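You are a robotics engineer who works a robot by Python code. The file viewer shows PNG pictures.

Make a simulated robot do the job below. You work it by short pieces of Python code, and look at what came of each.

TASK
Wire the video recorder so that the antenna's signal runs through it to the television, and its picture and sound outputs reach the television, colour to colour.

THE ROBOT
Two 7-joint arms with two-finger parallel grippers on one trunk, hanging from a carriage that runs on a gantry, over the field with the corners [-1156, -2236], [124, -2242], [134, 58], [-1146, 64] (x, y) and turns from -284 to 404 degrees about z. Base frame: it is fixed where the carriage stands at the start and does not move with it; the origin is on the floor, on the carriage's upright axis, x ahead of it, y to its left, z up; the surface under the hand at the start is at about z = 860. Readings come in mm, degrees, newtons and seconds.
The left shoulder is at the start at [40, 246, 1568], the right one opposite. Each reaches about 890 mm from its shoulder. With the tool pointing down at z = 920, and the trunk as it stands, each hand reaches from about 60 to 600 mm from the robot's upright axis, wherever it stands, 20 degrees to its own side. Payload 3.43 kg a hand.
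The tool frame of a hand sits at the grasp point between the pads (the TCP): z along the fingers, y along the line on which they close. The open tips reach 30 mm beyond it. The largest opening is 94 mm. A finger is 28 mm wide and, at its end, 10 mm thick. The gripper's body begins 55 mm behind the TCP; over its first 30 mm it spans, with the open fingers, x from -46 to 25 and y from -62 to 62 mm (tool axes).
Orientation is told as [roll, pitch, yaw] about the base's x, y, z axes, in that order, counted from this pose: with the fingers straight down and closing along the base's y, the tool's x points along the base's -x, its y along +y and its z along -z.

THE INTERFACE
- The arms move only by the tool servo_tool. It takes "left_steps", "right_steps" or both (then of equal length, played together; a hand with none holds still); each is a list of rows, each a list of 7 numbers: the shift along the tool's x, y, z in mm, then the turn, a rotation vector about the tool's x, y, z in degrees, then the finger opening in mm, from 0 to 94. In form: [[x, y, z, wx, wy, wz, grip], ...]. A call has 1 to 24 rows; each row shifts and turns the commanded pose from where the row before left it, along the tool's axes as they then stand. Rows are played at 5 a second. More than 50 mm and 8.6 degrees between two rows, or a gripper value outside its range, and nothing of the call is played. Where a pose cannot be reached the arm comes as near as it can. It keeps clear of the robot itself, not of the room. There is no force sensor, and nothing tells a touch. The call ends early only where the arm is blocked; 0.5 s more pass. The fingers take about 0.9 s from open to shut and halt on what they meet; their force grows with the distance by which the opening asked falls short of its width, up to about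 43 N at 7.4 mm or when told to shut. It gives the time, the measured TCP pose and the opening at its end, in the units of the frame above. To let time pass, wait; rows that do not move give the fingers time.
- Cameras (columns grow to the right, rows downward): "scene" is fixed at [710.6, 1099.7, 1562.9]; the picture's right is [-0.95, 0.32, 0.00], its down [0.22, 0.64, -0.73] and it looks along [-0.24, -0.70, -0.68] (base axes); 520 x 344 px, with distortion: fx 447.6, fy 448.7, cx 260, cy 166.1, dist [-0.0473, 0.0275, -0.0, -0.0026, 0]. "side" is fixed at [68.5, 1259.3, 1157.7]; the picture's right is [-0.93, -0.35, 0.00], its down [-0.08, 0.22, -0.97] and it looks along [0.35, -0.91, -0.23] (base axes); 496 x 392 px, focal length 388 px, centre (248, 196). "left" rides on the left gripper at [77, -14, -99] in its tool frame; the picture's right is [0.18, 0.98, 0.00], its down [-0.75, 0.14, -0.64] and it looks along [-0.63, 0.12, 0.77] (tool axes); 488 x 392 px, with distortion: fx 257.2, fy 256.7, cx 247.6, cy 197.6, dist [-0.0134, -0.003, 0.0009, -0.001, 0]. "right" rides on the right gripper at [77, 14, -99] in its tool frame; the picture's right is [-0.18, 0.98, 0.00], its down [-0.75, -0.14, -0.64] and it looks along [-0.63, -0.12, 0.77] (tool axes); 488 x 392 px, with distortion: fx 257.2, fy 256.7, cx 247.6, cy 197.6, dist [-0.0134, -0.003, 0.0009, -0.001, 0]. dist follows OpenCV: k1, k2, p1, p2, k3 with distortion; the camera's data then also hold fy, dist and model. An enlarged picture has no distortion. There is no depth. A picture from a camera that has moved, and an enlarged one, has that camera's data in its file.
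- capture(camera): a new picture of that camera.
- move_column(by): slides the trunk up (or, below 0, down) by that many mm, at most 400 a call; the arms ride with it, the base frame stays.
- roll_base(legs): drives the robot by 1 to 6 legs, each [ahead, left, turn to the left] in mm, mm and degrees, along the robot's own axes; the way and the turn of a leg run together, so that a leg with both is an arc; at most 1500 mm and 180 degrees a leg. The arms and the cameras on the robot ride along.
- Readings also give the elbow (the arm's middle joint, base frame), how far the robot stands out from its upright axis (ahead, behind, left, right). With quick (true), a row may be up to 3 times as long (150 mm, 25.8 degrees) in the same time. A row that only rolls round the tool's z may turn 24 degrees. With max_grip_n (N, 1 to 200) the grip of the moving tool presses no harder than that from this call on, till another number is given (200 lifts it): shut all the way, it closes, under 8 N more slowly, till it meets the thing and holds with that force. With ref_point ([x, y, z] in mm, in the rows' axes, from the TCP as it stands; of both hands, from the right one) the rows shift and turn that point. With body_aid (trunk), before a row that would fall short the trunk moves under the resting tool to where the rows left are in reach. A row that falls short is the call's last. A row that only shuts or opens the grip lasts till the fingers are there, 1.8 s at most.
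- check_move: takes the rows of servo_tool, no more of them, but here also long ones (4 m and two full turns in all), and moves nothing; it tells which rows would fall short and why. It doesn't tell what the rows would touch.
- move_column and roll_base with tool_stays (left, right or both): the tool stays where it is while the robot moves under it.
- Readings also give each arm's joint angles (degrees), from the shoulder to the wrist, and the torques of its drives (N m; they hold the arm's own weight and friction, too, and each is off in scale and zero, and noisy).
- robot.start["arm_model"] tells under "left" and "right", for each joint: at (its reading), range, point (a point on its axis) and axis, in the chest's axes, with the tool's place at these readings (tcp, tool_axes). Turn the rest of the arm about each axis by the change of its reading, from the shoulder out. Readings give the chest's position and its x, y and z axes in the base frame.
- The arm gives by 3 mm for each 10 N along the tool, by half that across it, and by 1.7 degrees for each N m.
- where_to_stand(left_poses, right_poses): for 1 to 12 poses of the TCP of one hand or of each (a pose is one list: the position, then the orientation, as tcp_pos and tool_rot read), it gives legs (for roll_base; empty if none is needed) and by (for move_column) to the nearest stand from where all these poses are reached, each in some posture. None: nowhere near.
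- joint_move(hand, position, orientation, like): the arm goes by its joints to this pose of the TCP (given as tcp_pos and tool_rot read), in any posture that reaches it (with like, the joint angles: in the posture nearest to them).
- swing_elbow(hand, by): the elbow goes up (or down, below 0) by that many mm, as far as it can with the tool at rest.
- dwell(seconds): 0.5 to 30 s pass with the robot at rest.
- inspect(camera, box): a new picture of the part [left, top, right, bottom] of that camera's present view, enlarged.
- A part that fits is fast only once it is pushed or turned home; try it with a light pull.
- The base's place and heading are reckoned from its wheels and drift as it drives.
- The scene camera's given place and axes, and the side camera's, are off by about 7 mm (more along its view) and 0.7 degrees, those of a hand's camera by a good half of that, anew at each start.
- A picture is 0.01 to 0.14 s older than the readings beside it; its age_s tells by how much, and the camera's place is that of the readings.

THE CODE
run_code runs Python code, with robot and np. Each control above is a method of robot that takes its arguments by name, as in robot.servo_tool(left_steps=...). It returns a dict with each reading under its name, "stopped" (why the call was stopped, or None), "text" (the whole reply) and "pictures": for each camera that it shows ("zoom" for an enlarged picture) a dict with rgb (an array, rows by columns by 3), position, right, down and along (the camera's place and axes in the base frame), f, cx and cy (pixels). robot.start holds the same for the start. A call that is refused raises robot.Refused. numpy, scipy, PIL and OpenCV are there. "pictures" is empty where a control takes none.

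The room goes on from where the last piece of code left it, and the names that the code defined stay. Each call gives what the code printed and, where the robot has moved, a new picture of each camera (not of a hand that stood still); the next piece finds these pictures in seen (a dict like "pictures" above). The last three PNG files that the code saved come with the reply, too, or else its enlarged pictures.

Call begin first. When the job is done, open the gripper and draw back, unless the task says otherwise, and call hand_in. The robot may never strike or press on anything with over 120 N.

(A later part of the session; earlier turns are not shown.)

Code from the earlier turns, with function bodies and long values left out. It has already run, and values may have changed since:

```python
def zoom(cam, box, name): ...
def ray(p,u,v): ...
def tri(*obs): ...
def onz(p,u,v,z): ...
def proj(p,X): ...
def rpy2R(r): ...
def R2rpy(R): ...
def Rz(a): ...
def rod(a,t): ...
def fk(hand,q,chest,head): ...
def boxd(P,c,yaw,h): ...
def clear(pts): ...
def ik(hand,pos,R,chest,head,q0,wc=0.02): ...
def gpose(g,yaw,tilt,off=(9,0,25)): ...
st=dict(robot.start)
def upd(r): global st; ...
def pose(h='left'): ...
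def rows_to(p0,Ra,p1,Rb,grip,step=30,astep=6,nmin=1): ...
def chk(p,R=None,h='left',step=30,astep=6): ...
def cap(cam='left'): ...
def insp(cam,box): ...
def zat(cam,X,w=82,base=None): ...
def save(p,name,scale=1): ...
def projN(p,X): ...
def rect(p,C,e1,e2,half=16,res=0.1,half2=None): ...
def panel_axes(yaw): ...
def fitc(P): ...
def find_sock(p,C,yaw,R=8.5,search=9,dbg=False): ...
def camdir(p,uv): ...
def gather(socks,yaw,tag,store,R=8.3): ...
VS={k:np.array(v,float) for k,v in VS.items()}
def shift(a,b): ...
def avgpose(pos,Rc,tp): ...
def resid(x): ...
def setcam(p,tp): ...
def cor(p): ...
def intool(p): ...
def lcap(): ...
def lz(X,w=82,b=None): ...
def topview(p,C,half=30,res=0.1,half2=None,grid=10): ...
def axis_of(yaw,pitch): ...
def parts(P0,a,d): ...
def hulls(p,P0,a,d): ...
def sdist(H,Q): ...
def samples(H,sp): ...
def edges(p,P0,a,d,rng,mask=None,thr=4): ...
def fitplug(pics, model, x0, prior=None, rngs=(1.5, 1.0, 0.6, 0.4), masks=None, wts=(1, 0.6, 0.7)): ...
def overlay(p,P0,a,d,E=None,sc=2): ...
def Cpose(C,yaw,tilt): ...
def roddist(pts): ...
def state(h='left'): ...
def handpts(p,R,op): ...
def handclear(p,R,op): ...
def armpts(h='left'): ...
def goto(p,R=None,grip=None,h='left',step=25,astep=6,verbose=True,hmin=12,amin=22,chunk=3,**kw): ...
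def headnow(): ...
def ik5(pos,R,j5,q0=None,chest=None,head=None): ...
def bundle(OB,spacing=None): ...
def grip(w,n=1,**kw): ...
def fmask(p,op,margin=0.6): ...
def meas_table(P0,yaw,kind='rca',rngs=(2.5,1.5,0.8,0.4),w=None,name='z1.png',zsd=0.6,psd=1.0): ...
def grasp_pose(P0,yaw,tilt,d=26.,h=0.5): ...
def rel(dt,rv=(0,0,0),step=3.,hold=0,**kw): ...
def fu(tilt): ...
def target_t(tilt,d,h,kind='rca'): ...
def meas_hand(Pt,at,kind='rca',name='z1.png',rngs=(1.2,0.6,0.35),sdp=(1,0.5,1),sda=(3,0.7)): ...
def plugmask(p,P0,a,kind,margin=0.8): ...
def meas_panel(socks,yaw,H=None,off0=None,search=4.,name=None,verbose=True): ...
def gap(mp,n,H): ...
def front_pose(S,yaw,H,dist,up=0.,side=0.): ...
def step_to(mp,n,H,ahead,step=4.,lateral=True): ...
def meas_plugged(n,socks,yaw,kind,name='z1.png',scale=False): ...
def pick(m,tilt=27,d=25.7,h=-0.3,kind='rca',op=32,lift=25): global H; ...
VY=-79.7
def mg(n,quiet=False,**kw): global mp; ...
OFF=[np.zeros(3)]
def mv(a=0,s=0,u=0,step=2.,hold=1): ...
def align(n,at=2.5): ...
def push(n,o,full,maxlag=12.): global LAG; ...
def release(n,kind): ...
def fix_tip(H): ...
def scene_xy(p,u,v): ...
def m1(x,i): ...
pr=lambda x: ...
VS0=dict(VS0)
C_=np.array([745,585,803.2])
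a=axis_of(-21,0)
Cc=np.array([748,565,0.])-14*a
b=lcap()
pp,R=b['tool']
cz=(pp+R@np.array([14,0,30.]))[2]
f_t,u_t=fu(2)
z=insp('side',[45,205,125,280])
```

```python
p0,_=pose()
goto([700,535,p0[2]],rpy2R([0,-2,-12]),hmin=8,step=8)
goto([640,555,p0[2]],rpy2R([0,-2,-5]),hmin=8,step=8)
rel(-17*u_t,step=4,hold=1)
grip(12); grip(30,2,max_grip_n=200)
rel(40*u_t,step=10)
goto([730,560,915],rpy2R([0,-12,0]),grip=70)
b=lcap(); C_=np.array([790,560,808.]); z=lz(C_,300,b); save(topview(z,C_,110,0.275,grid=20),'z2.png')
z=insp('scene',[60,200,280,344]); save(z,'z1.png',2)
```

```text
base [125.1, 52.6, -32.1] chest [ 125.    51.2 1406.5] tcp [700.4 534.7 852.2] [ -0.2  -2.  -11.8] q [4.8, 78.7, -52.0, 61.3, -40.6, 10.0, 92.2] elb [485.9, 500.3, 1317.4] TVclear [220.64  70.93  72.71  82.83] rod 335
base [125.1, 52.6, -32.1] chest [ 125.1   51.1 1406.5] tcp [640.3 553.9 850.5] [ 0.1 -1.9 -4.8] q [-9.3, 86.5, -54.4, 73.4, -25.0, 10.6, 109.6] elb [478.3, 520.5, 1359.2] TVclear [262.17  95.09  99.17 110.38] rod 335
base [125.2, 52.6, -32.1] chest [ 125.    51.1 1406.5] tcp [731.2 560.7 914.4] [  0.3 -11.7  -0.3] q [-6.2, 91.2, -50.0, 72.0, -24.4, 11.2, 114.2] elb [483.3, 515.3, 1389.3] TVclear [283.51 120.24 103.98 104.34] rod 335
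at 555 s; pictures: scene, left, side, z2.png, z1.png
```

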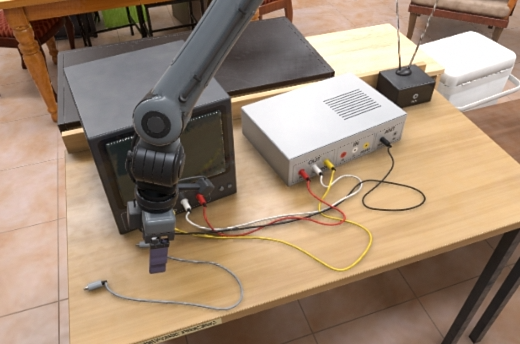

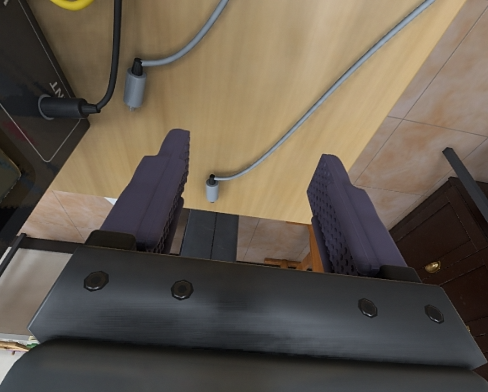

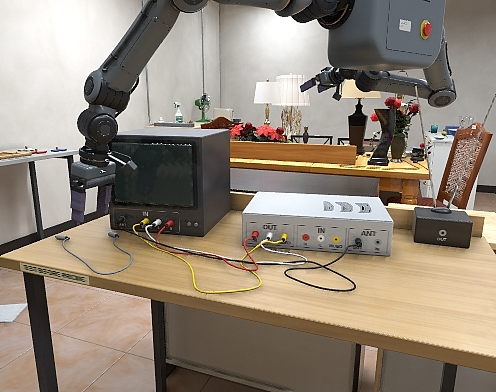

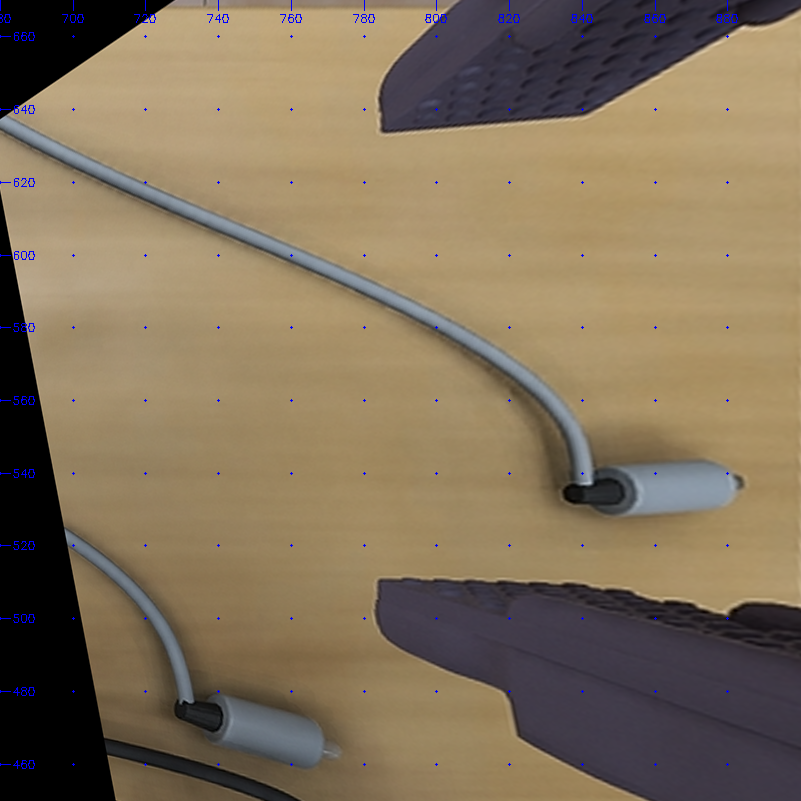

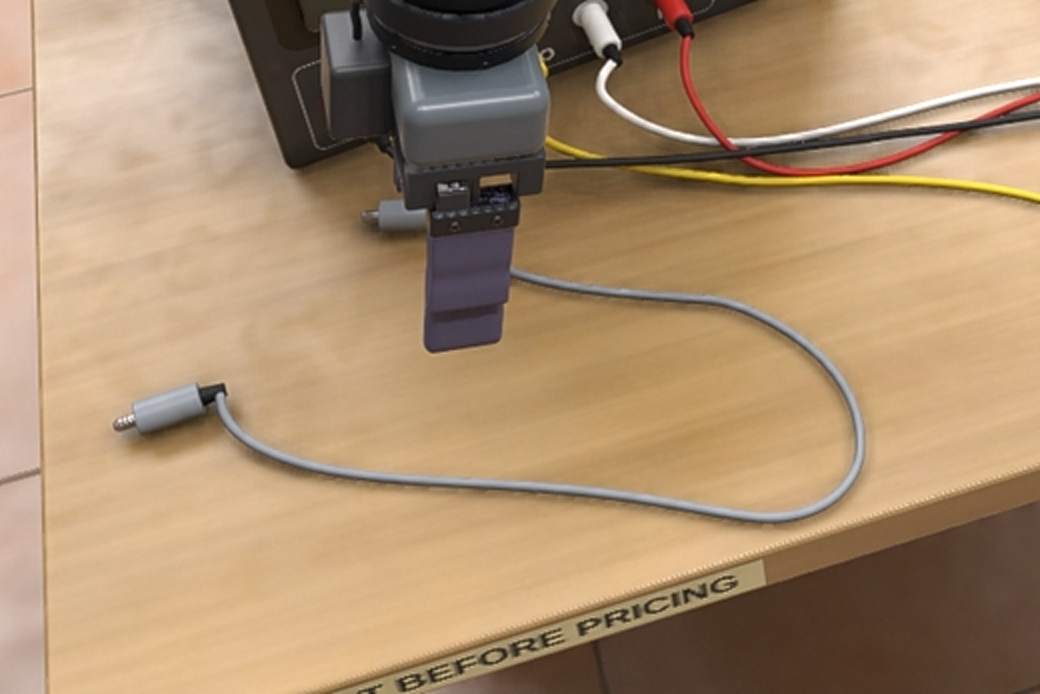

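```python
P=np.array([875.4,536.9,808.])
print(ik5(*grasp_pose(P,4,27,h=0),-35,q0=np.array([10,60,-30,40,-35,0,80.])))
goto(*grasp_pose(P,4,27,h=40),grip=32)
m=meas_table(P,4,'coax',name='z3.png')
H=pick(m,kind='coax',op=32,lift=25,d=26.2)
```

```text
(array([ 16.71,  54.31, -16.09,  23.17, -35.  ,  -3.56,  60.89]), np.float64(1.816816926374228e-13), array([98.05, 52.08, 61.41, 65.56]), array([ 506.59,  421.44, 1219.05]))
base [125.2, 52.5, -32.1] chest [ 125.    51.3 1406.5] tcp [848.4 533.5 876.3] [ -0.3 -27.    4.4] q [12.7, 69.6, -44.6, 46.1, -27.0, 3.1, 96.4] elb [498.5, 476.1, 1276.3] TVclear [169.72  61.62  58.89  63.11] rod 335
plug [874.79 536.12 808.43   3.98   0.58] n 183 med 0.032 sd [0.38 0.09 0.3  0.16 0.42] | tool [ 6.38  1.29 71.65] tilt -26.39 yawoff -0.27
base [125.1, 52.6, -32.1] chest [ 125.1   51.2 1406.5] tcp [846.7 534.6 841.5] [  0.1 -27.2   3.7] q [17.6, 62.7, -47.2, 34.9, -25.9, 5.5, 90.3] elb [503.1, 446.1, 1243.2] TVclear [130.32  48.57  55.32  63.52] rod 335
plug [873.59 535.92 808.22   4.07   0.46] n 164 med 0.036 sd [0.45 0.09 0.25 0.16 0.37] | tool [-8.67  0.14 42.05] tilt -26.77 yawoff 0.33
plug [874.37 535.03 808.34   4.05   0.44] n 159 med 0.038 sd [0.47 0.1  0.23 0.17 0.35] | tool [-12.43   1.01  35.91] tilt -26.65 yawoff 0.29
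 residual f,y,u 0.03647480691900182 1.0113359297530644 -0.47624952842716567
plug [873.88 536.12 807.96   4.07   0.34] n 159 med 0.036 sd [0.46 0.1  0.23 0.17 0.36] | tool [-12.27  -0.32  35.52] tilt -26.76 yawoff 0.28
in hand [-12.77   0.16  35.57  26.02   0.54] n 82 med 0.039 sd [0.45 0.19 0.59 0.48 0.34] tip [-20.91   0.24  39.54] open 12.5
 tip used [-21.69   0.25  40.69] corr f,s,u [ 1.21 -0.15 -0.69]
at 564 s; pictures: scene, left, side, z3.png, z1.png, z2.png
```

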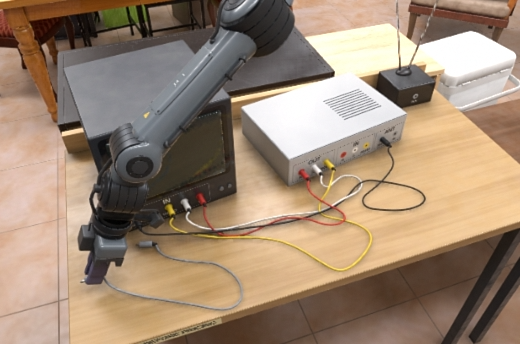

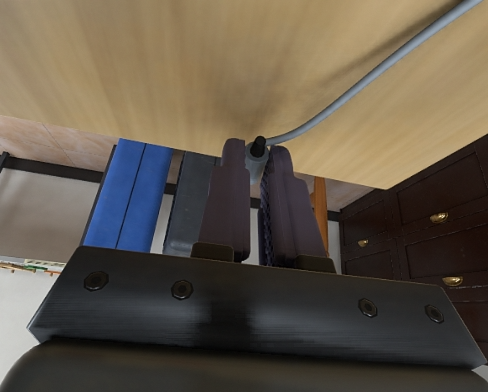

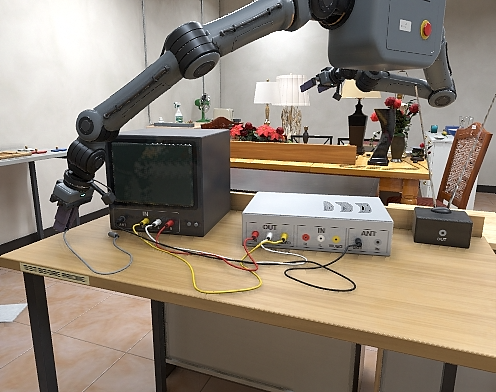

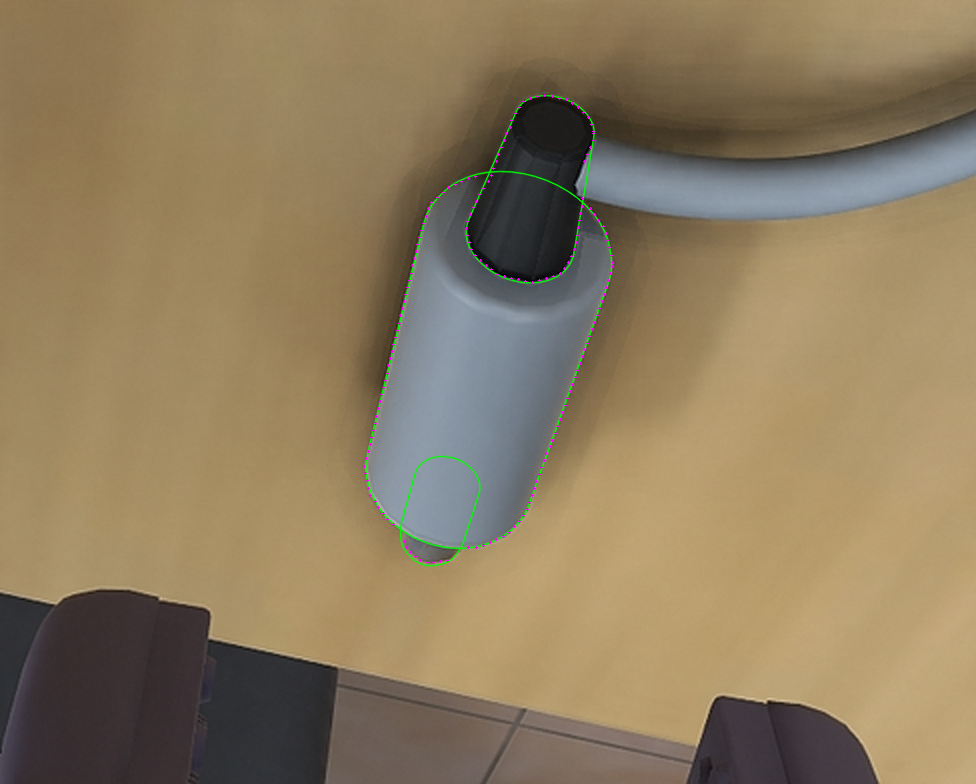

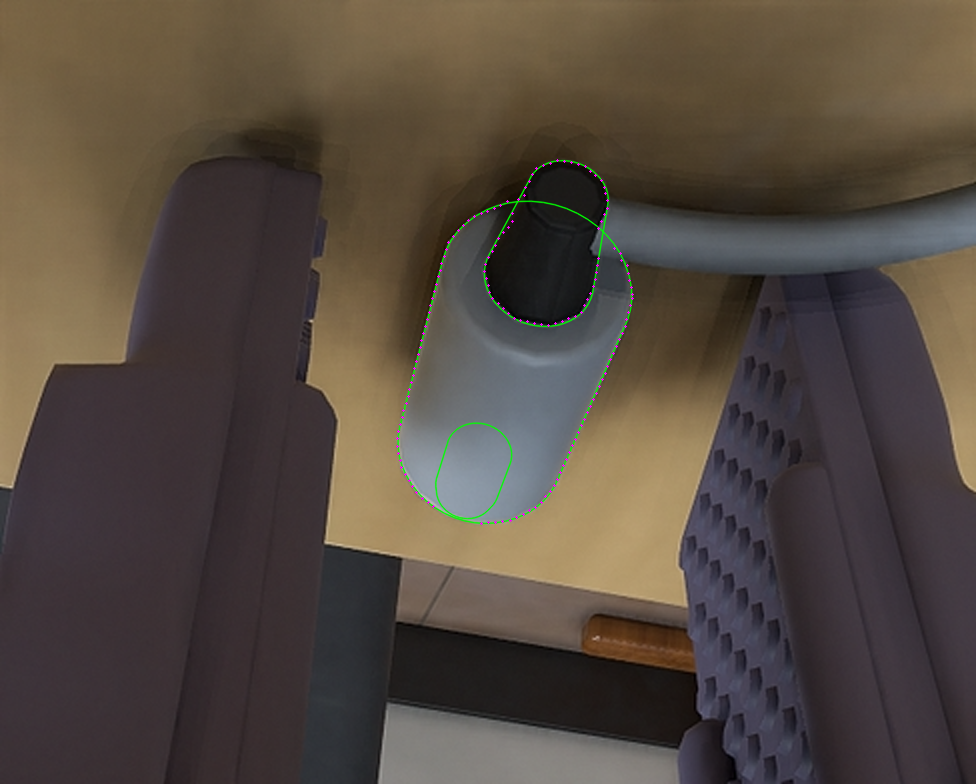

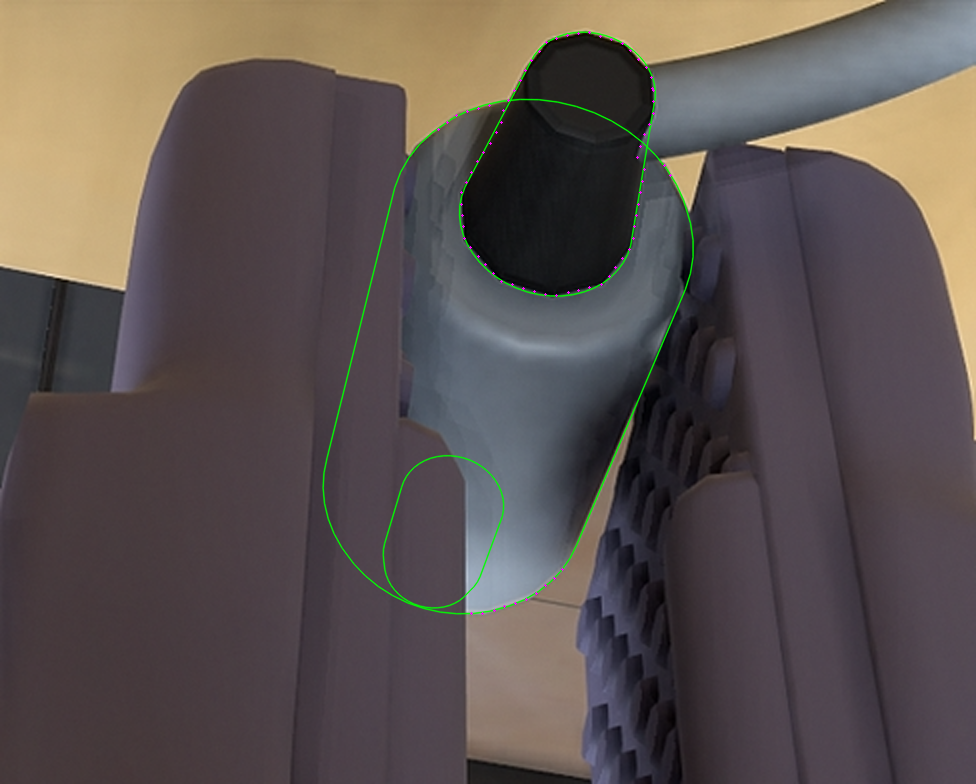

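```python
Hg=H
goto([780,570,980],rpy2R([0,-27,-10]),step=12)
r=upd(robot.move_column(by=140,tool_stays='left')); state()
goto([710,575,1150],rpy2R([0,-30,-20]),step=12)
r=upd(robot.move_column(by=50,tool_stays='left')); state()
goto([690,585,1280],rpy2R([0,-35,-30]),step=10)
upd(robot.dwell(seconds=1))
z=insp('scene',[60,170,330,344]); save(z,'z1.png',2)
```

```text
base [125.1, 52.6, -32.1] chest [ 125.    51.1 1406.5] tcp [780.4 570.3 980. ] [ -0.1 -27.  -10.1] q [-15.2, 100.9, -54.2, 75.4, 4.2, 13.2, 117.8] elb [492.7, 510.8, 1437.6] TVclear [317.57 172.58 145.62 128.12] rod 335
base [125.1, 52.6, -32.1] chest [ 124.    52.6 1546.9] tcp [779.8 571.  979.3] [  0.  -27.  -10.1] q [-0.7, 72.2, -50.4, 47.5, -10.4, 16.2, 93.4] elb [470.3, 496.3, 1418.1] TVclear [315.43 170.12 147.88 130.57] rod 437
base [125.1, 52.6, -32.1] chest [ 124.    52.7 1547.2] tcp [ 709.   575.7 1151.9] [ -0.5 -30.2 -19.4] q [-22.9, 110.6, -70.2, 86.1, 33.4, 10.0, 119.4] elb [500.1, 493.9, 1627.5] TVclear [476.24 329.5  279.6  241.27] rod 437
base [125.1, 52.6, -32.1] chest [ 124.9   51.2 1596.5] tcp [ 709.2  575.6 1151.4] [  0.  -30.3 -19.8] q [-24.3, 102.3, -64.6, 80.4, 28.6, 9.7, 115.1] elb [492.6, 511.1, 1632.2] TVclear [502.92 326.28 276.28 238.05] rod 478
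base [125.1, 52.6, -32.1] chest [ 125.4   52.6 1596.7] tcp [ 691.4  585.6 1280.1] [ -0.5 -34.8 -29.7] q [-21.1, 117.5, -83.2, 87.5, 52.4, 15.7, 117.1] elb [500.3, 480.0, 1713.0] TVclear [528.15 444.9  395.14 352.69] rod 479
at 583 s; pictures: scene, right, left, side, z1.png
```

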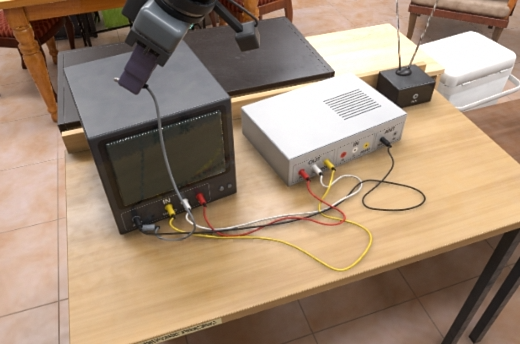

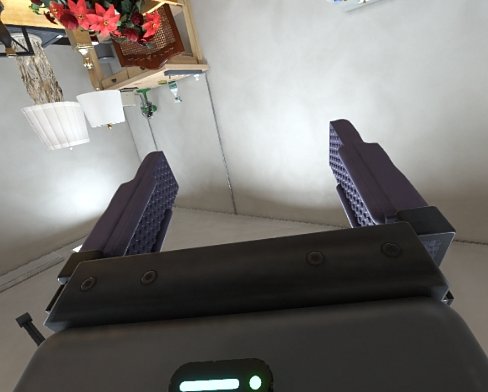

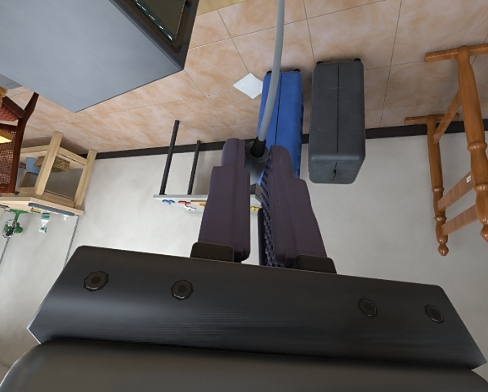

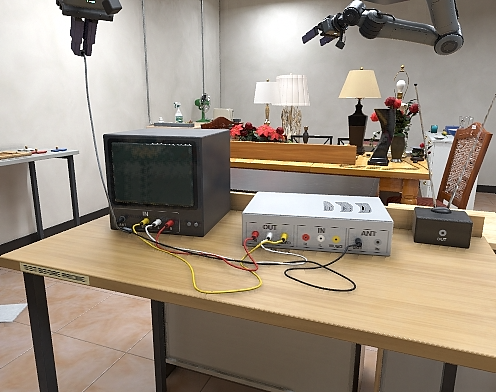

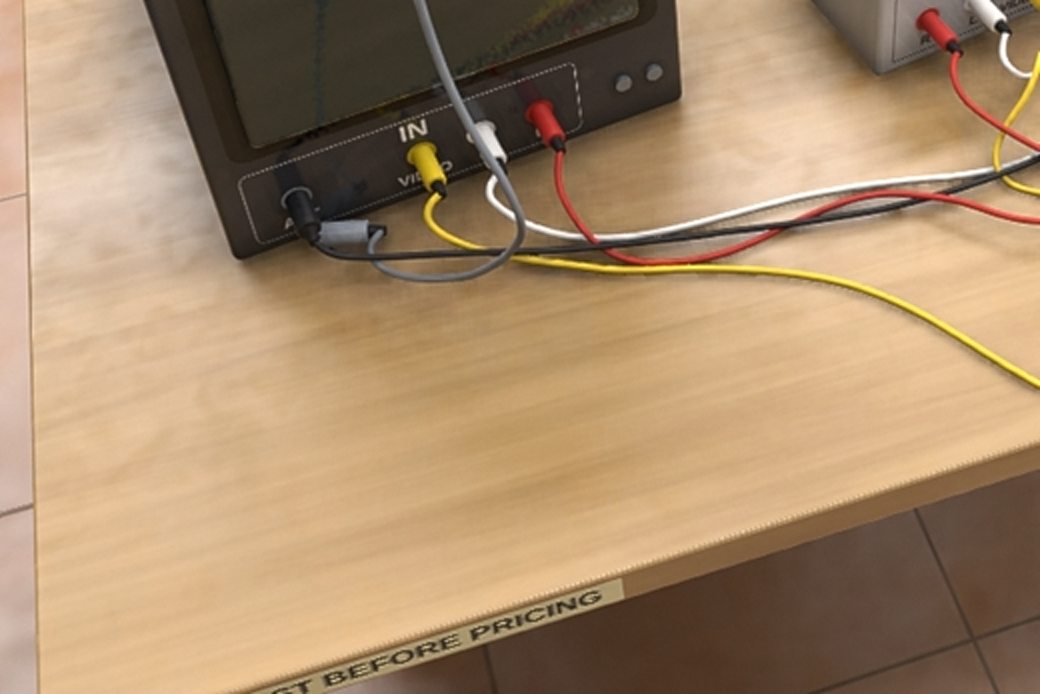

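```python
r=upd(robot.roll_base(legs=[[0,0,20]],tool_stays='left')); state()
goto([690,700,1230],rpy2R([0,-40,0]),step=10)
chk([690,830,1190],rpy2R([0,-45,20]))
goto([690,790,1200],rpy2R([0,-43,15]),step=8)
upd(robot.dwell(seconds=1))
z=insp('scene',[90,170,250,290]); save(z,'z1.png',2)
z=insp('side',[70,190,170,270]); save(z,'z2.png',2)
```

```text
base [128.1, 53.1, -12.0] chest [ 125.3   52.6 1596.2] tcp [ 689.8  586.5 1280.2] [ -0.2 -34.8 -29.8] q [-40.5, 125.3, -35.0, 86.8, 28.3, 20.4, 112.4] elb [407.4, 540.1, 1716.4] TVclear [558.77 440.11 395.08 352.74] rod 451
base [128.1, 53.1, -12.0] chest [ 124.7   52.1 1598.4] tcp [ 689.7  700.3 1229.6] [ -0.2 -40.    0.4] q [-45.1, 110.5, -26.5, 75.6, 18.8, 8.5, 124.5] elb [372.9, 580.6, 1653.4] TVclear [546.89 421.38 388.47 361.61] rod 452
every row is in reach
base [128.1, 53.1, -12.0] chest [ 125.    52.4 1596.6] tcp [ 690.6  788.7 1199.6] [  0.3 -42.9  14.5] q [-14.5, 79.8, -12.3, 57.3, -18.6, 7.1, 90.1] elb [295.2, 605.8, 1525.8] TVclear [496.19 423.98 406.4  393.12] rod 451
at 596 s; pictures: scene, right, left, side, z1.png, z2.png
```

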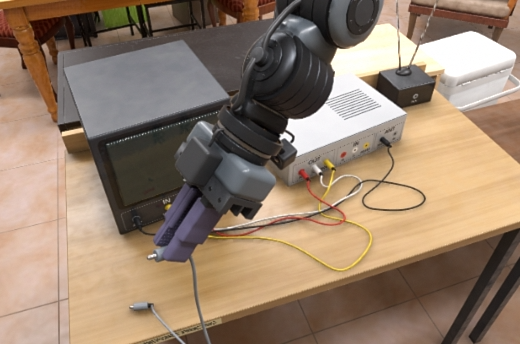

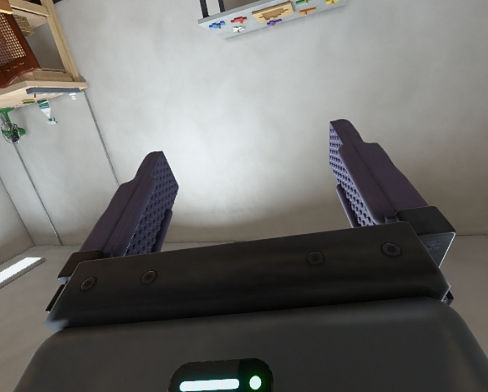

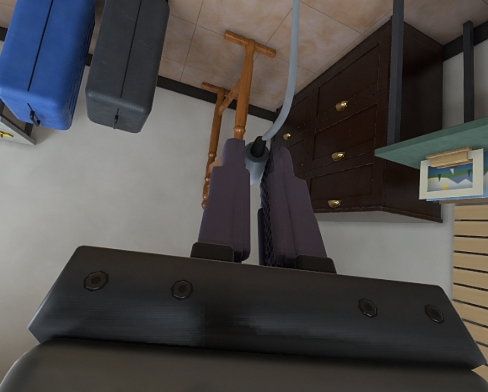

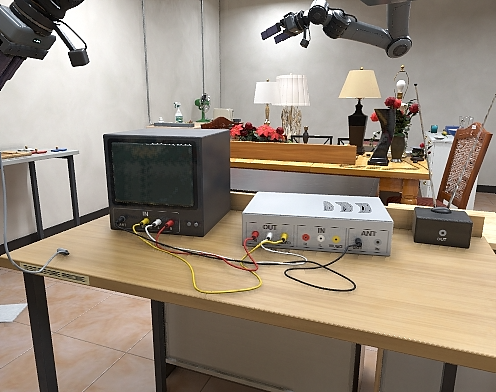

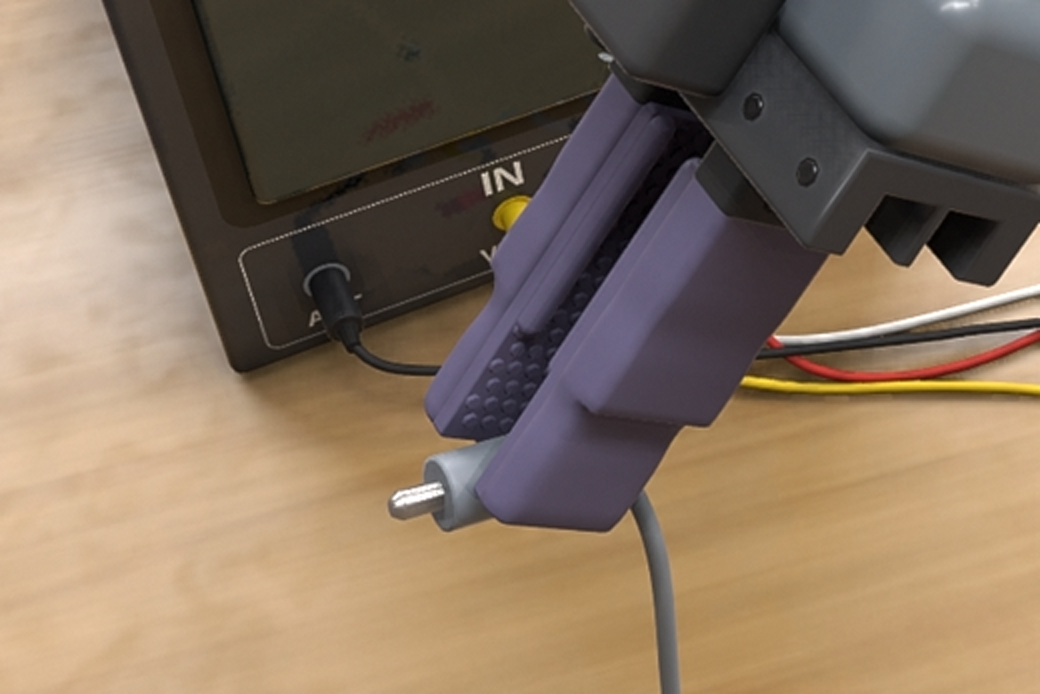

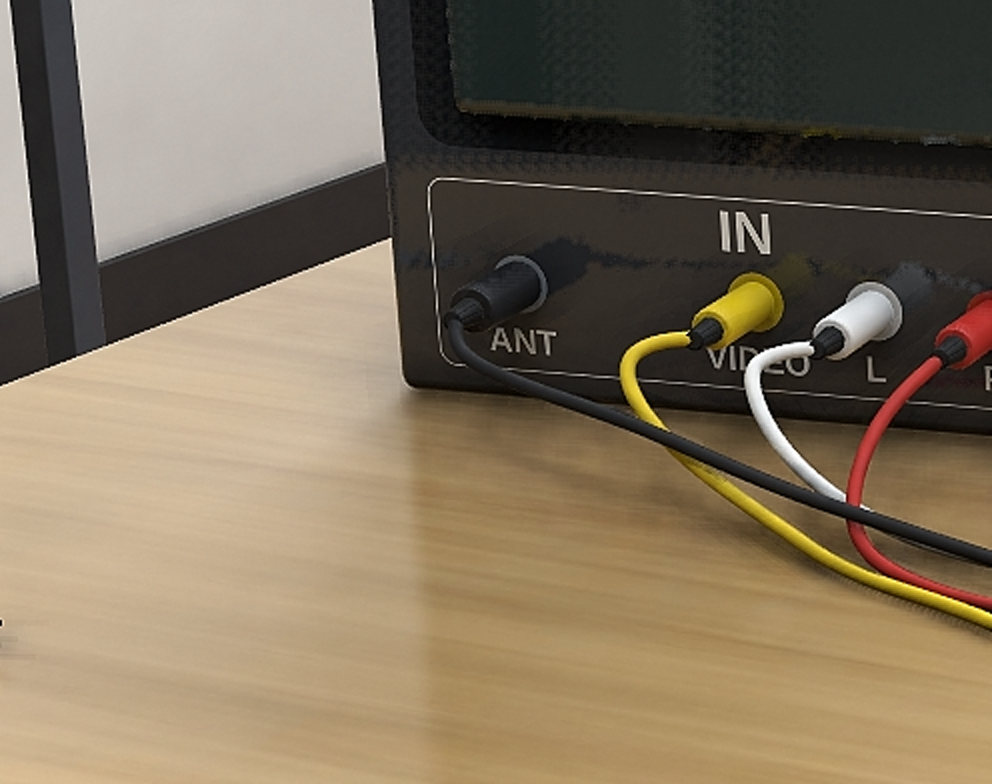

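```python
print(robot.check_move(left_steps=rows_to(*pose(),np.array([735,630,1370.]),rpy2R([0,-55,-5]),0,25,6))['text'])
goto([735,630,1370],rpy2R([0,-55,-5]),step=12)
goto([720,610,1460],rpy2R([0,-60,-15]),step=8)
upd(robot.dwell(seconds=3))
z=insp('side',[20,120,200,290]); save(z,'z2.png',2)
```

```text
every row is in reach
base [128.1, 53.1, -12.0] chest [ 124.9   52.2 1598.3] tcp [ 733.2  631.1 1369.3] [ -0.2 -55.3  -4.8] q [-15.8, 119.3, -43.3, 92.6, 23.8, 1.8, 120.6] elb [337.2, 570.3, 1732.4] TVclear [561.8  473.37 436.34 410.18] rod 452
base [128.1, 53.1, -12.0] chest [ 124.9   52.3 1598.1] tcp [ 722.   609.9 1459.9] [  0.2 -60.  -15.3] q [-6.5, 128.0, -52.3, 96.0, 34.1, 11.3, 120.9] elb [312.3, 553.2, 1783.3] TVclear [561.62 537.44 509.3  482.23] rod 452
at 609 s; pictures: scene, left, side, z2.png
```

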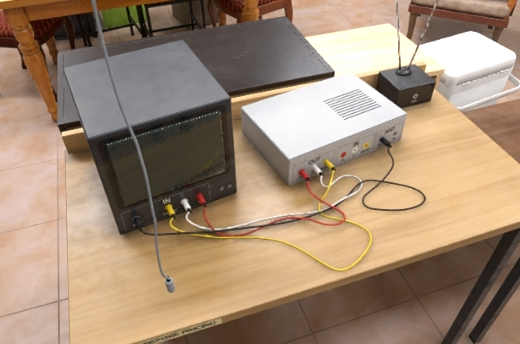

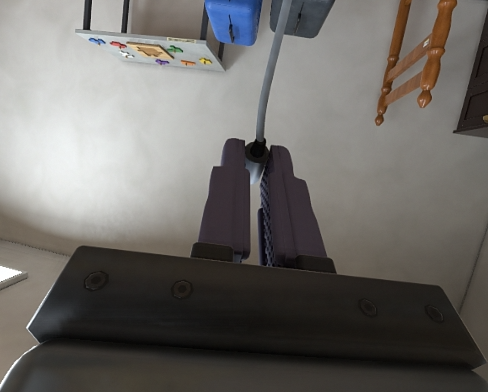

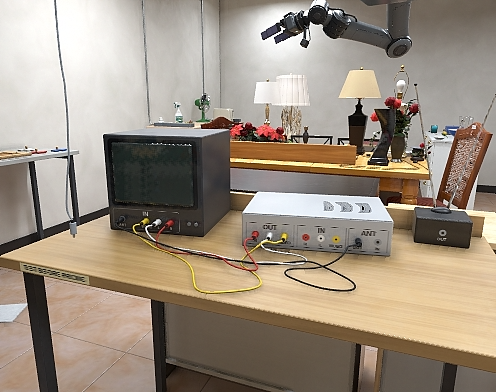

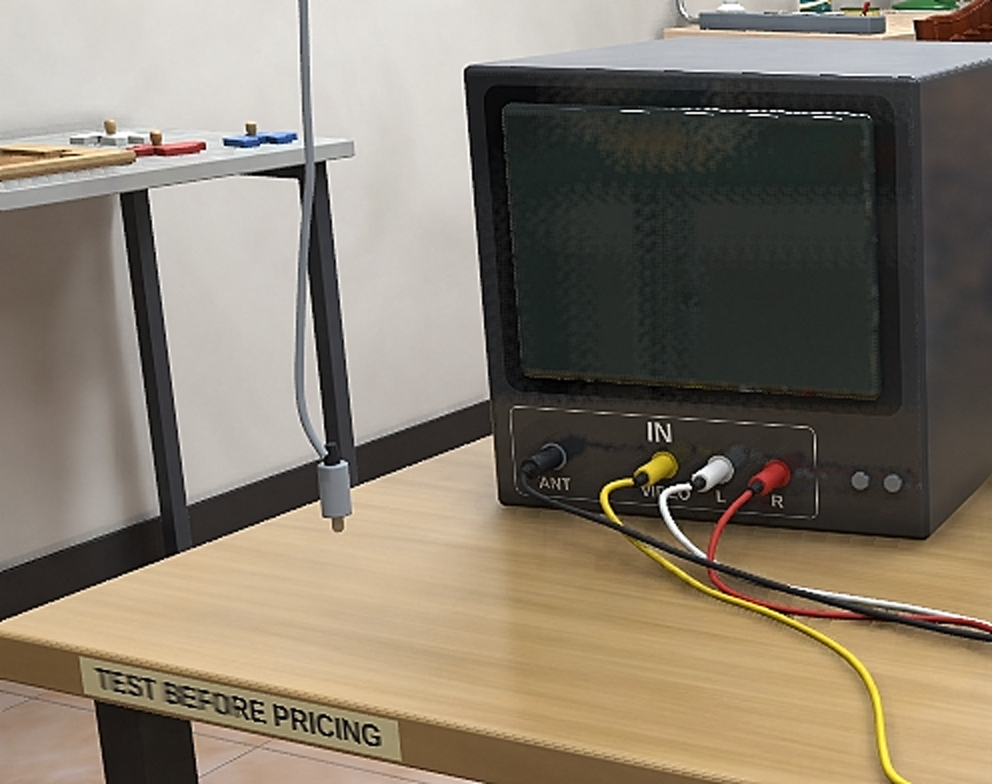

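```python
goto([600,600,1450],rpy2R([0,-55,-20]),step=8)
upd(robot.dwell(seconds=3))
goto([560,598,1400],rpy2R([0,-50,-25]),step=6)
goto([470,595,1330],rpy2R([0,-42,-35]),step=8)
r=upd(robot.roll_base(legs=[[0,0,22]],tool_stays='left')); state()
goto([300,570,1180],rpy2R([0,-30,-55]),step=10)
upd(robot.dwell(seconds=1))
z=insp('scene',[150,150,450,344]); save(z,'z1.png',2)
```

```text
base [128.1, 53.1, -12.0] chest [ 124.9   52.2 1598.3] tcp [ 600.2  598.4 1451.6] [  0.3 -55.  -19.9] q [1.4, 137.5, -73.1, 111.2, 44.3, 16.4, 111.8] elb [267.2, 529.1, 1826.0] TVclear [561.8  559.82 521.21 488.32] rod 452
base [128.1, 53.1, -12.0] chest [ 125.    52.3 1598. ] tcp [ 558.4  598.  1400.2] [ -0.2 -49.8 -25. ] q [-1.7, 133.9, -77.4, 110.8, 45.9, 20.6, 103.9] elb [280.8, 543.2, 1808.8] TVclear [561.49 541.92 497.43 458.4 ] rod 452
base [128.2, 53.1, -12.0] chest [ 125.5   51.7 1597.8] tcp [ 471.   597.  1331.6] [ -0.3 -42.2 -34.7] q [-8.2, 129.2, -85.7, 112.0, 49.5, 25.0, 88.0] elb [304.6, 555.9, 1789.3] TVclear [561.11 528.31 474.07 427.7 ] rod 452
base [129.0, 53.0, 9.9] chest [ 125.5   52.8 1597.7] tcp [ 473.   594.3 1330.4] [ -0.2 -42.2 -34.8] q [-26.6, 130.1, -34.8, 108.0, 26.2, 24.9, 90.2] elb [188.3, 587.6, 1768.6] TVclear [611.7  528.16 474.11 427.81] rod 428
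base [129.0, 53.0, 9.8] chest [ 125.1   51.5 1597. ] tcp [ 298.6  569.8 1180.7] [  0.4 -30.2 -55.1] q [-47.4, 124.3, -40.1, 110.9, 27.2, 19.7, 55.3] elb [211.8, 612.5, 1697.6] TVclear [611.29 488.52 429.38 386.25] rod 427
at 641 s; pictures: scene, right, left, side, z1.png
```

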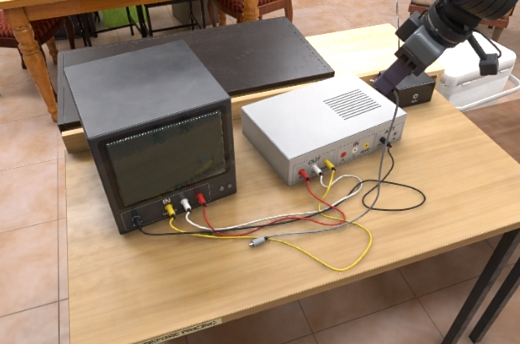

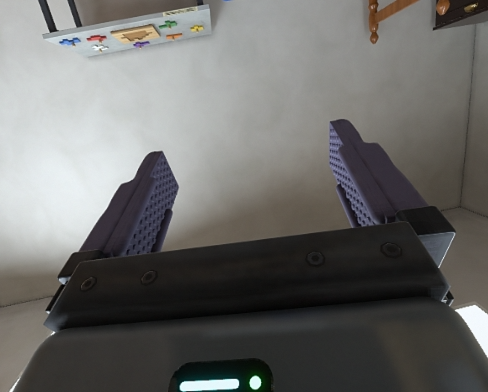

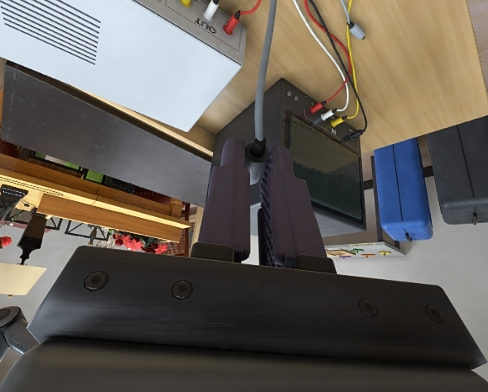

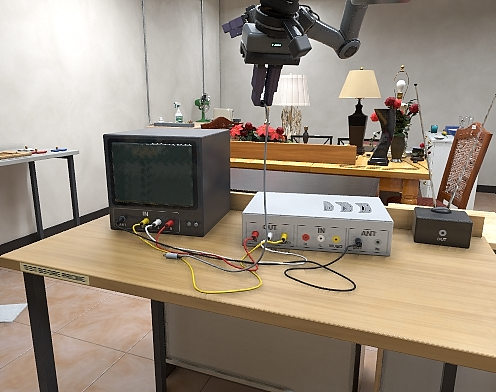

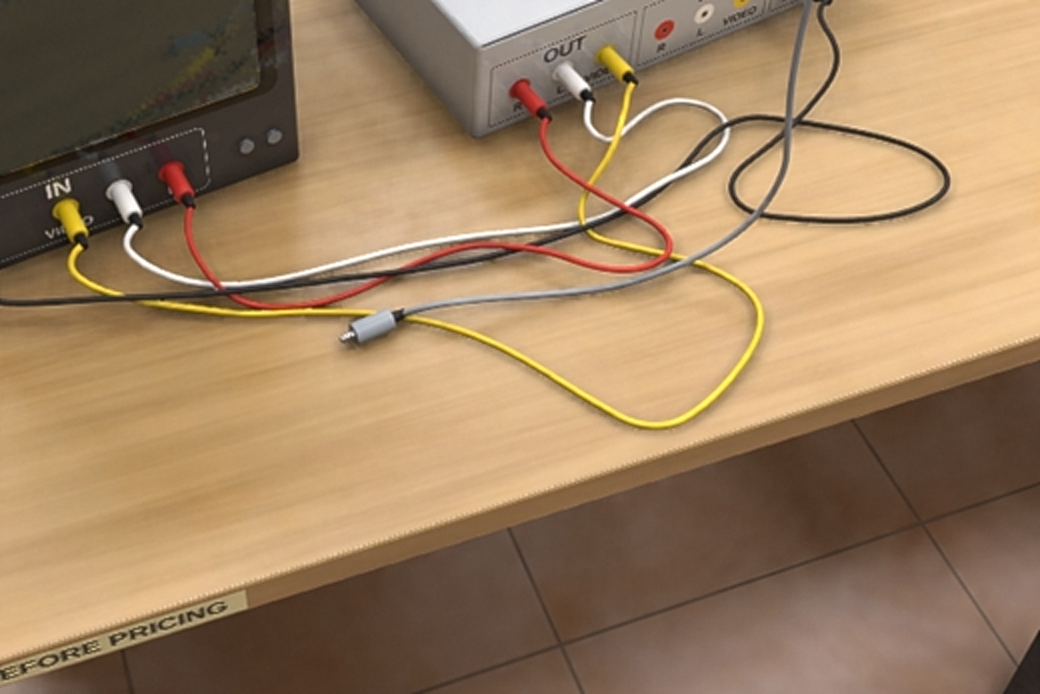

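```python
goto([170,520,1040],rpy2R([0,-27,-72]),step=10)
r=upd(robot.move_column(by=-55,tool_stays='left')); state()
goto(*front_pose(VS['aI'],VY,H,55,up=50),step=10)
H2=meas_hand(H['Pt'],H['at'],'coax',name=None)
goto(*front_pose(VS['aI'],VY,H,20),step=10)
CUR=(VS0,VY); OFF[0]=np.zeros(3); mg('aI',name='z1.png',search=7)
H2=meas_hand(H['Pt'],H['at'],'coax',name='z2.png')
z=insp('scene',[220,110,470,300]); save(z,'z3.png',2)
```

```text
base [129.1, 53.0, 9.8] chest [ 125.6   50.8 1596.6] tcp [ 171.8  521.4 1039.9] [ -0.3 -26.7 -71.8] q [-49.4, 88.5, -26.8, 101.5, -9.9, 14.3, 9.9] elb [67.2, 634.7, 1563.5] TVclear [607.74 450.28 414.97 390.7 ] rod 426
base [129.0, 53.0, 9.8] chest [ 125.3   52.8 1544.5] tcp [ 171.2  520.7 1039.2] [ -0.4 -26.8 -71.8] q [-47.1, 104.1, -40.5, 110.5, 7.0, 14.4, 19.4] elb [126.1, 640.7, 1567.0] TVclear [569.05 454.36 416.82 392.4 ] rod 378
base [129.0, 53.0, 9.8] chest [ 125.    52.8 1542.1] tcp [ 67.1 438.2 912.4] [  0.5 -26.  -80. ] q [-42.1, 71.9, -42.0, 96.5, -9.3, 5.8, -11.0] elb [1.3, 600.3, 1430.0] TVclear [564.15 460.77 447.96 442.99] rod 365
in hand [-13.02   0.13  35.91  25.83   0.29] n 70 med 0.050 sd [0.45 0.19 0.59 0.51 0.36] tip [-21.17   0.17  39.85] open 12.5
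base [129.0, 53.0, 9.8] chest [ 124.9   52.7 1542.1] tcp [ 76.2 404.9 863.4] [ -0.3 -26.2 -79.7] q [-34.3, 61.2, -44.5, 88.5, -15.2, 3.2, -15.7] elb [-6.5, 567.0, 1378.4] TVclear [554.99 436.11 429.79 426.99] rod 339
  gap [20.72  0.48 -0.53] ang [-0.38  0.2 ] off [-0.14  0.01  0.29] tq2,6 10.38 0.39
in hand [-13.12   0.08  36.01  25.8    0.18] n 71 med 0.048 sd [0.46 0.18 0.6  0.5  0.33] tip [-21.27   0.11  39.94] open 12.5
at 656 s; pictures: scene, right, left, side, z1.png, z2.png, z3.png
```

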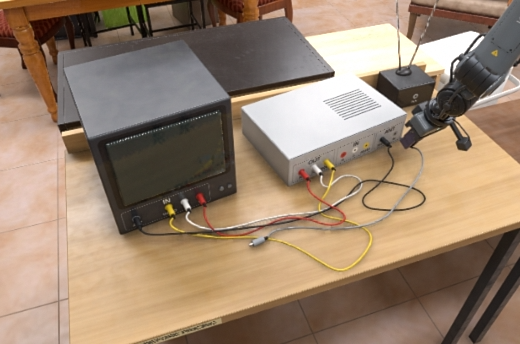

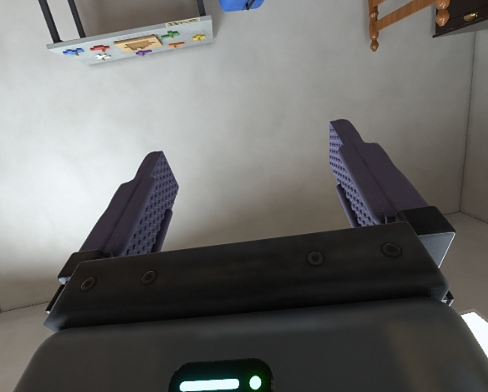

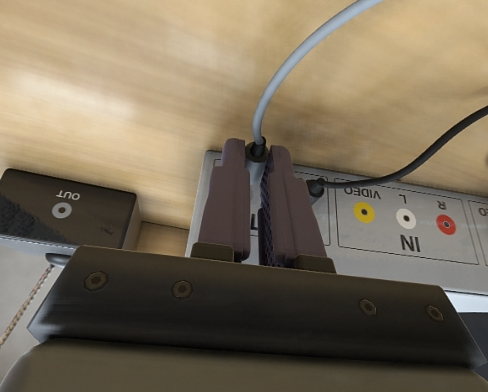

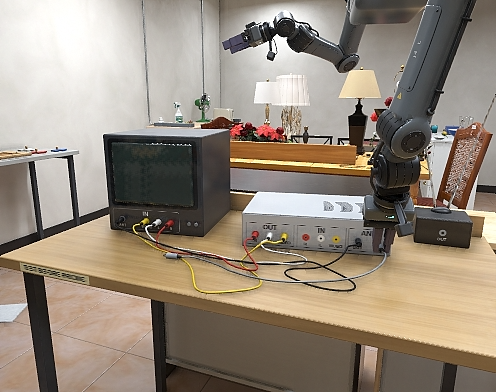

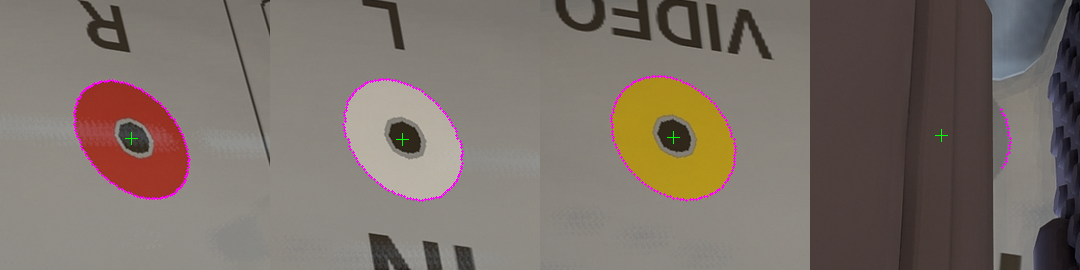

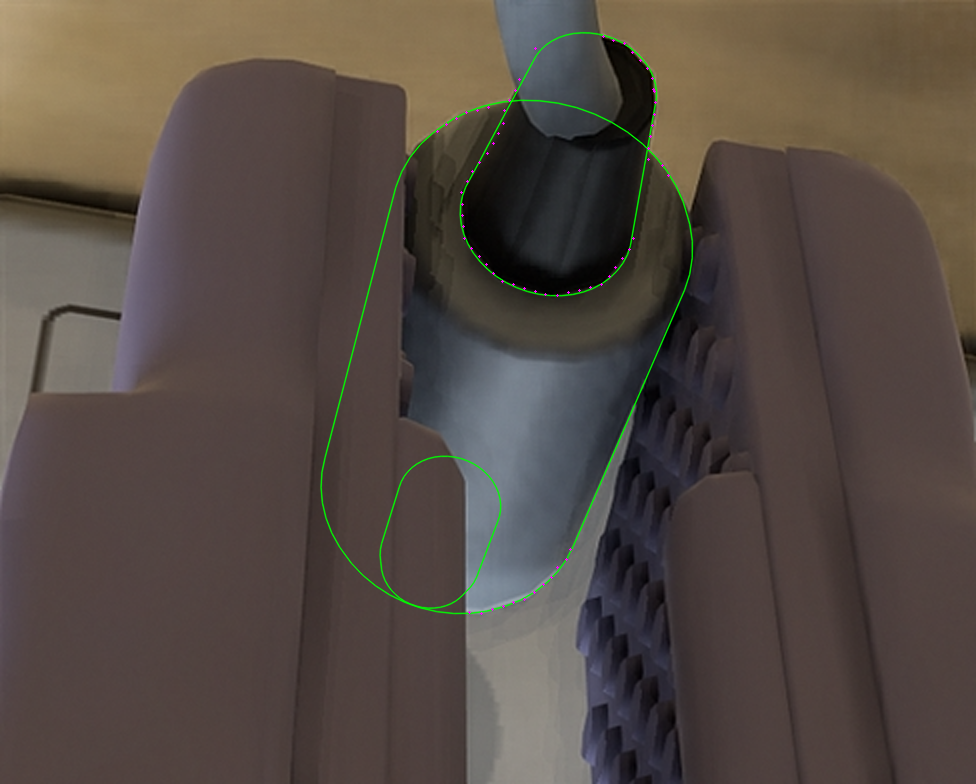

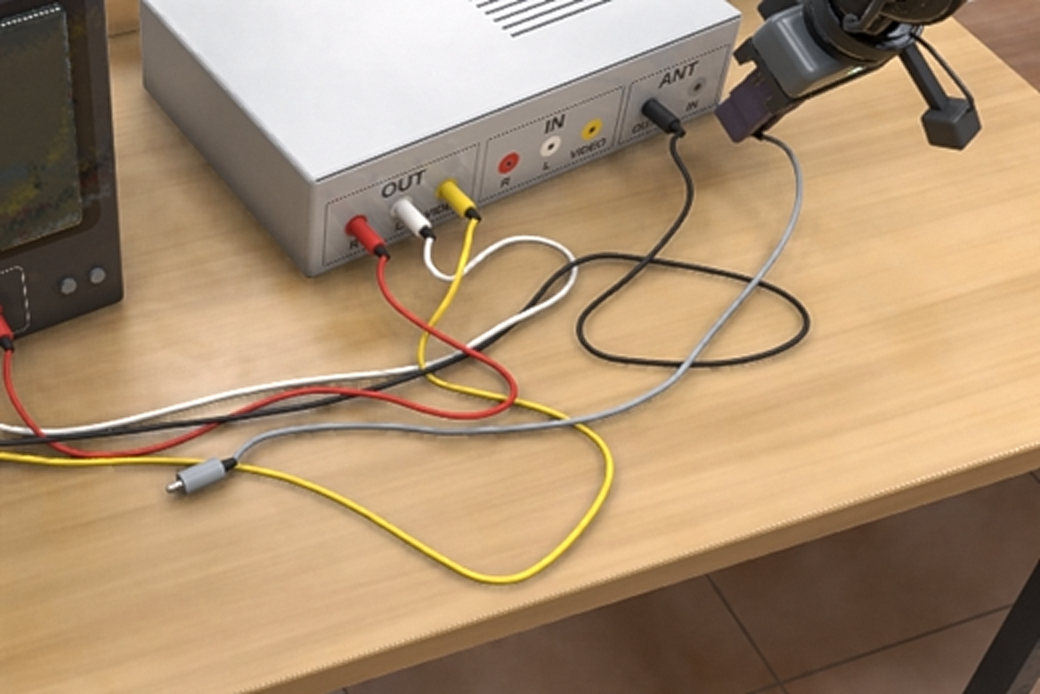

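```python
o=align('aI'); ok=push('aI',o,9.05,maxlag=13.5)
H2=meas_hand(H['Pt'],H['at'],'coax',name=None)
if ok:
    release('aI','coax'); meas_plugged('aI',VS0,VY,'coax')
zs0=zat('side',VS['aO']+[0,20,0],80); save(zs0,'z3.png',2)
```

```text
gap [20.72  0.48 -0.53] ang [-0.38  0.2 ] off [-0.14  0.01  0.29] tq2,6 10.38 0.39
  gap [ 7.19  0.05 -0.38] ang [-0.22  0.22] off [-1.25  0.33 -0.25] tq2,6 10.42 0.36
  gap [ 2.18 -0.01 -0.24] ang [-0.23  0.27] off [0.1  0.42 0.3 ] tq2,6 10.29 0.29
cmd 1.2  gap [ 1.41  0.26 -0.11] ang [-0.28  0.28] off [-0.63  0.58  0.11] tq2,6 10.86 0.47
cmd 0.2  gap [ 0.66 -0.25 -0.02] ang [-0.3   0.23] off [-0.07  0.43  0.97] tq2,6 9.92 0.35
cmd -0.8  gap [-0.07 -0.17 -0.3 ] ang [-0.25  0.32] off [0.34 0.37 1.43] tq2,6 10.16 0.44
cmd -1.8  gap [-0.67 -0.15 -0.44] ang [-0.19  0.23] off [-0.5  -0.05  0.89] tq2,6 8.78 0.65
cmd -2.8  gap [-1.56 -0.14 -0.26] ang [-0.21  0.15] off [-0.51  0.98  0.54] tq2,6 8.86 0.92
cmd -4.3  gap [-2.4  -0.16 -0.34] ang [-0.17 -0.05] off [-0.01 -0.08  0.25] tq2,6 7.79 1.13
cmd -5.8  gap [-2.75 -0.11 -0.38] ang [-0.21 -0.14] off [-0.04 -0.07  0.25] tq2,6 7.46 1.27
cmd -7.3  gap [-3.8  -0.08 -0.16] ang [-0.17 -0.35] off [-0.68  0.35 -0.16] tq2,6 6.87 1.56
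cmd -8.8  gap [-4.1  -0.14 -0.27] ang [-0.14 -0.42] off [-0.54  0.25  0.27] tq2,6 5.5 1.8
cmd -10.3  gap [-4.56 -0.1  -0.24] ang [-0.2  -0.54] off [-0.29  0.5   0.94] tq2,6 4.9 1.92
cmd -11.8  gap [-5.13 -0.11 -0.26] ang [-0.19 -0.65] off [-1.    0.37  0.99] tq2,6 4.37 2.26
cmd -13.3  gap [-8.85 -0.13 -0.26] ang [-0.14 -0.51] off [-0.37  0.98  0.22] tq2,6 4.93 2.08
cmd -14.8  gap [-9.31 -0.05 -0.25] ang [-0.15 -0.58] off [-0.38  1.04  0.33] tq2,6 4.42 2.18
cmd -16.3  gap [-9.36 -0.05 -0.17] ang [-0.18 -0.72] off [-1.02  1.28  0.53] tq2,6 3.8 2.43
cmd -17.8  gap [-9.57  0.08 -0.14] ang [-0.21 -0.84] off [-2.04  1.21  0.35] tq2,6 2.8 2.63
cmd -19.3  gap [-9.35 -0.05 -0.19] ang [-0.18 -0.94] off [-1.89  1.08  0.21] tq2,6 2.12 2.86
HOME
in hand [-12.78   0.05  35.68  25.92   0.22] n 69 med 0.045 sd [0.49 0.19 0.62 0.52 0.35] tip [-20.92   0.09  39.63] open 12.5
  gap [-9.34 -0.04 -0.38] ang [-0.2  -0.04] off [-1.71  1.09  1.  ] tq2,6 8.18 1.12
  gap [-9.14 -0.13 -0.43] ang [-0.15  0.68] off [-0.53  0.54  0.45] tq2,6 12.53 -0.25
aI body gap to panel, side, up, yaw, pitch [-0.75  0.06  0.11 -0.14  1.01] 159 med 0.077 [0.29 0.07 0.14 0.17 0.4 ]
at 675 s; pictures: scene, left, side, z1.png, z3.png
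```

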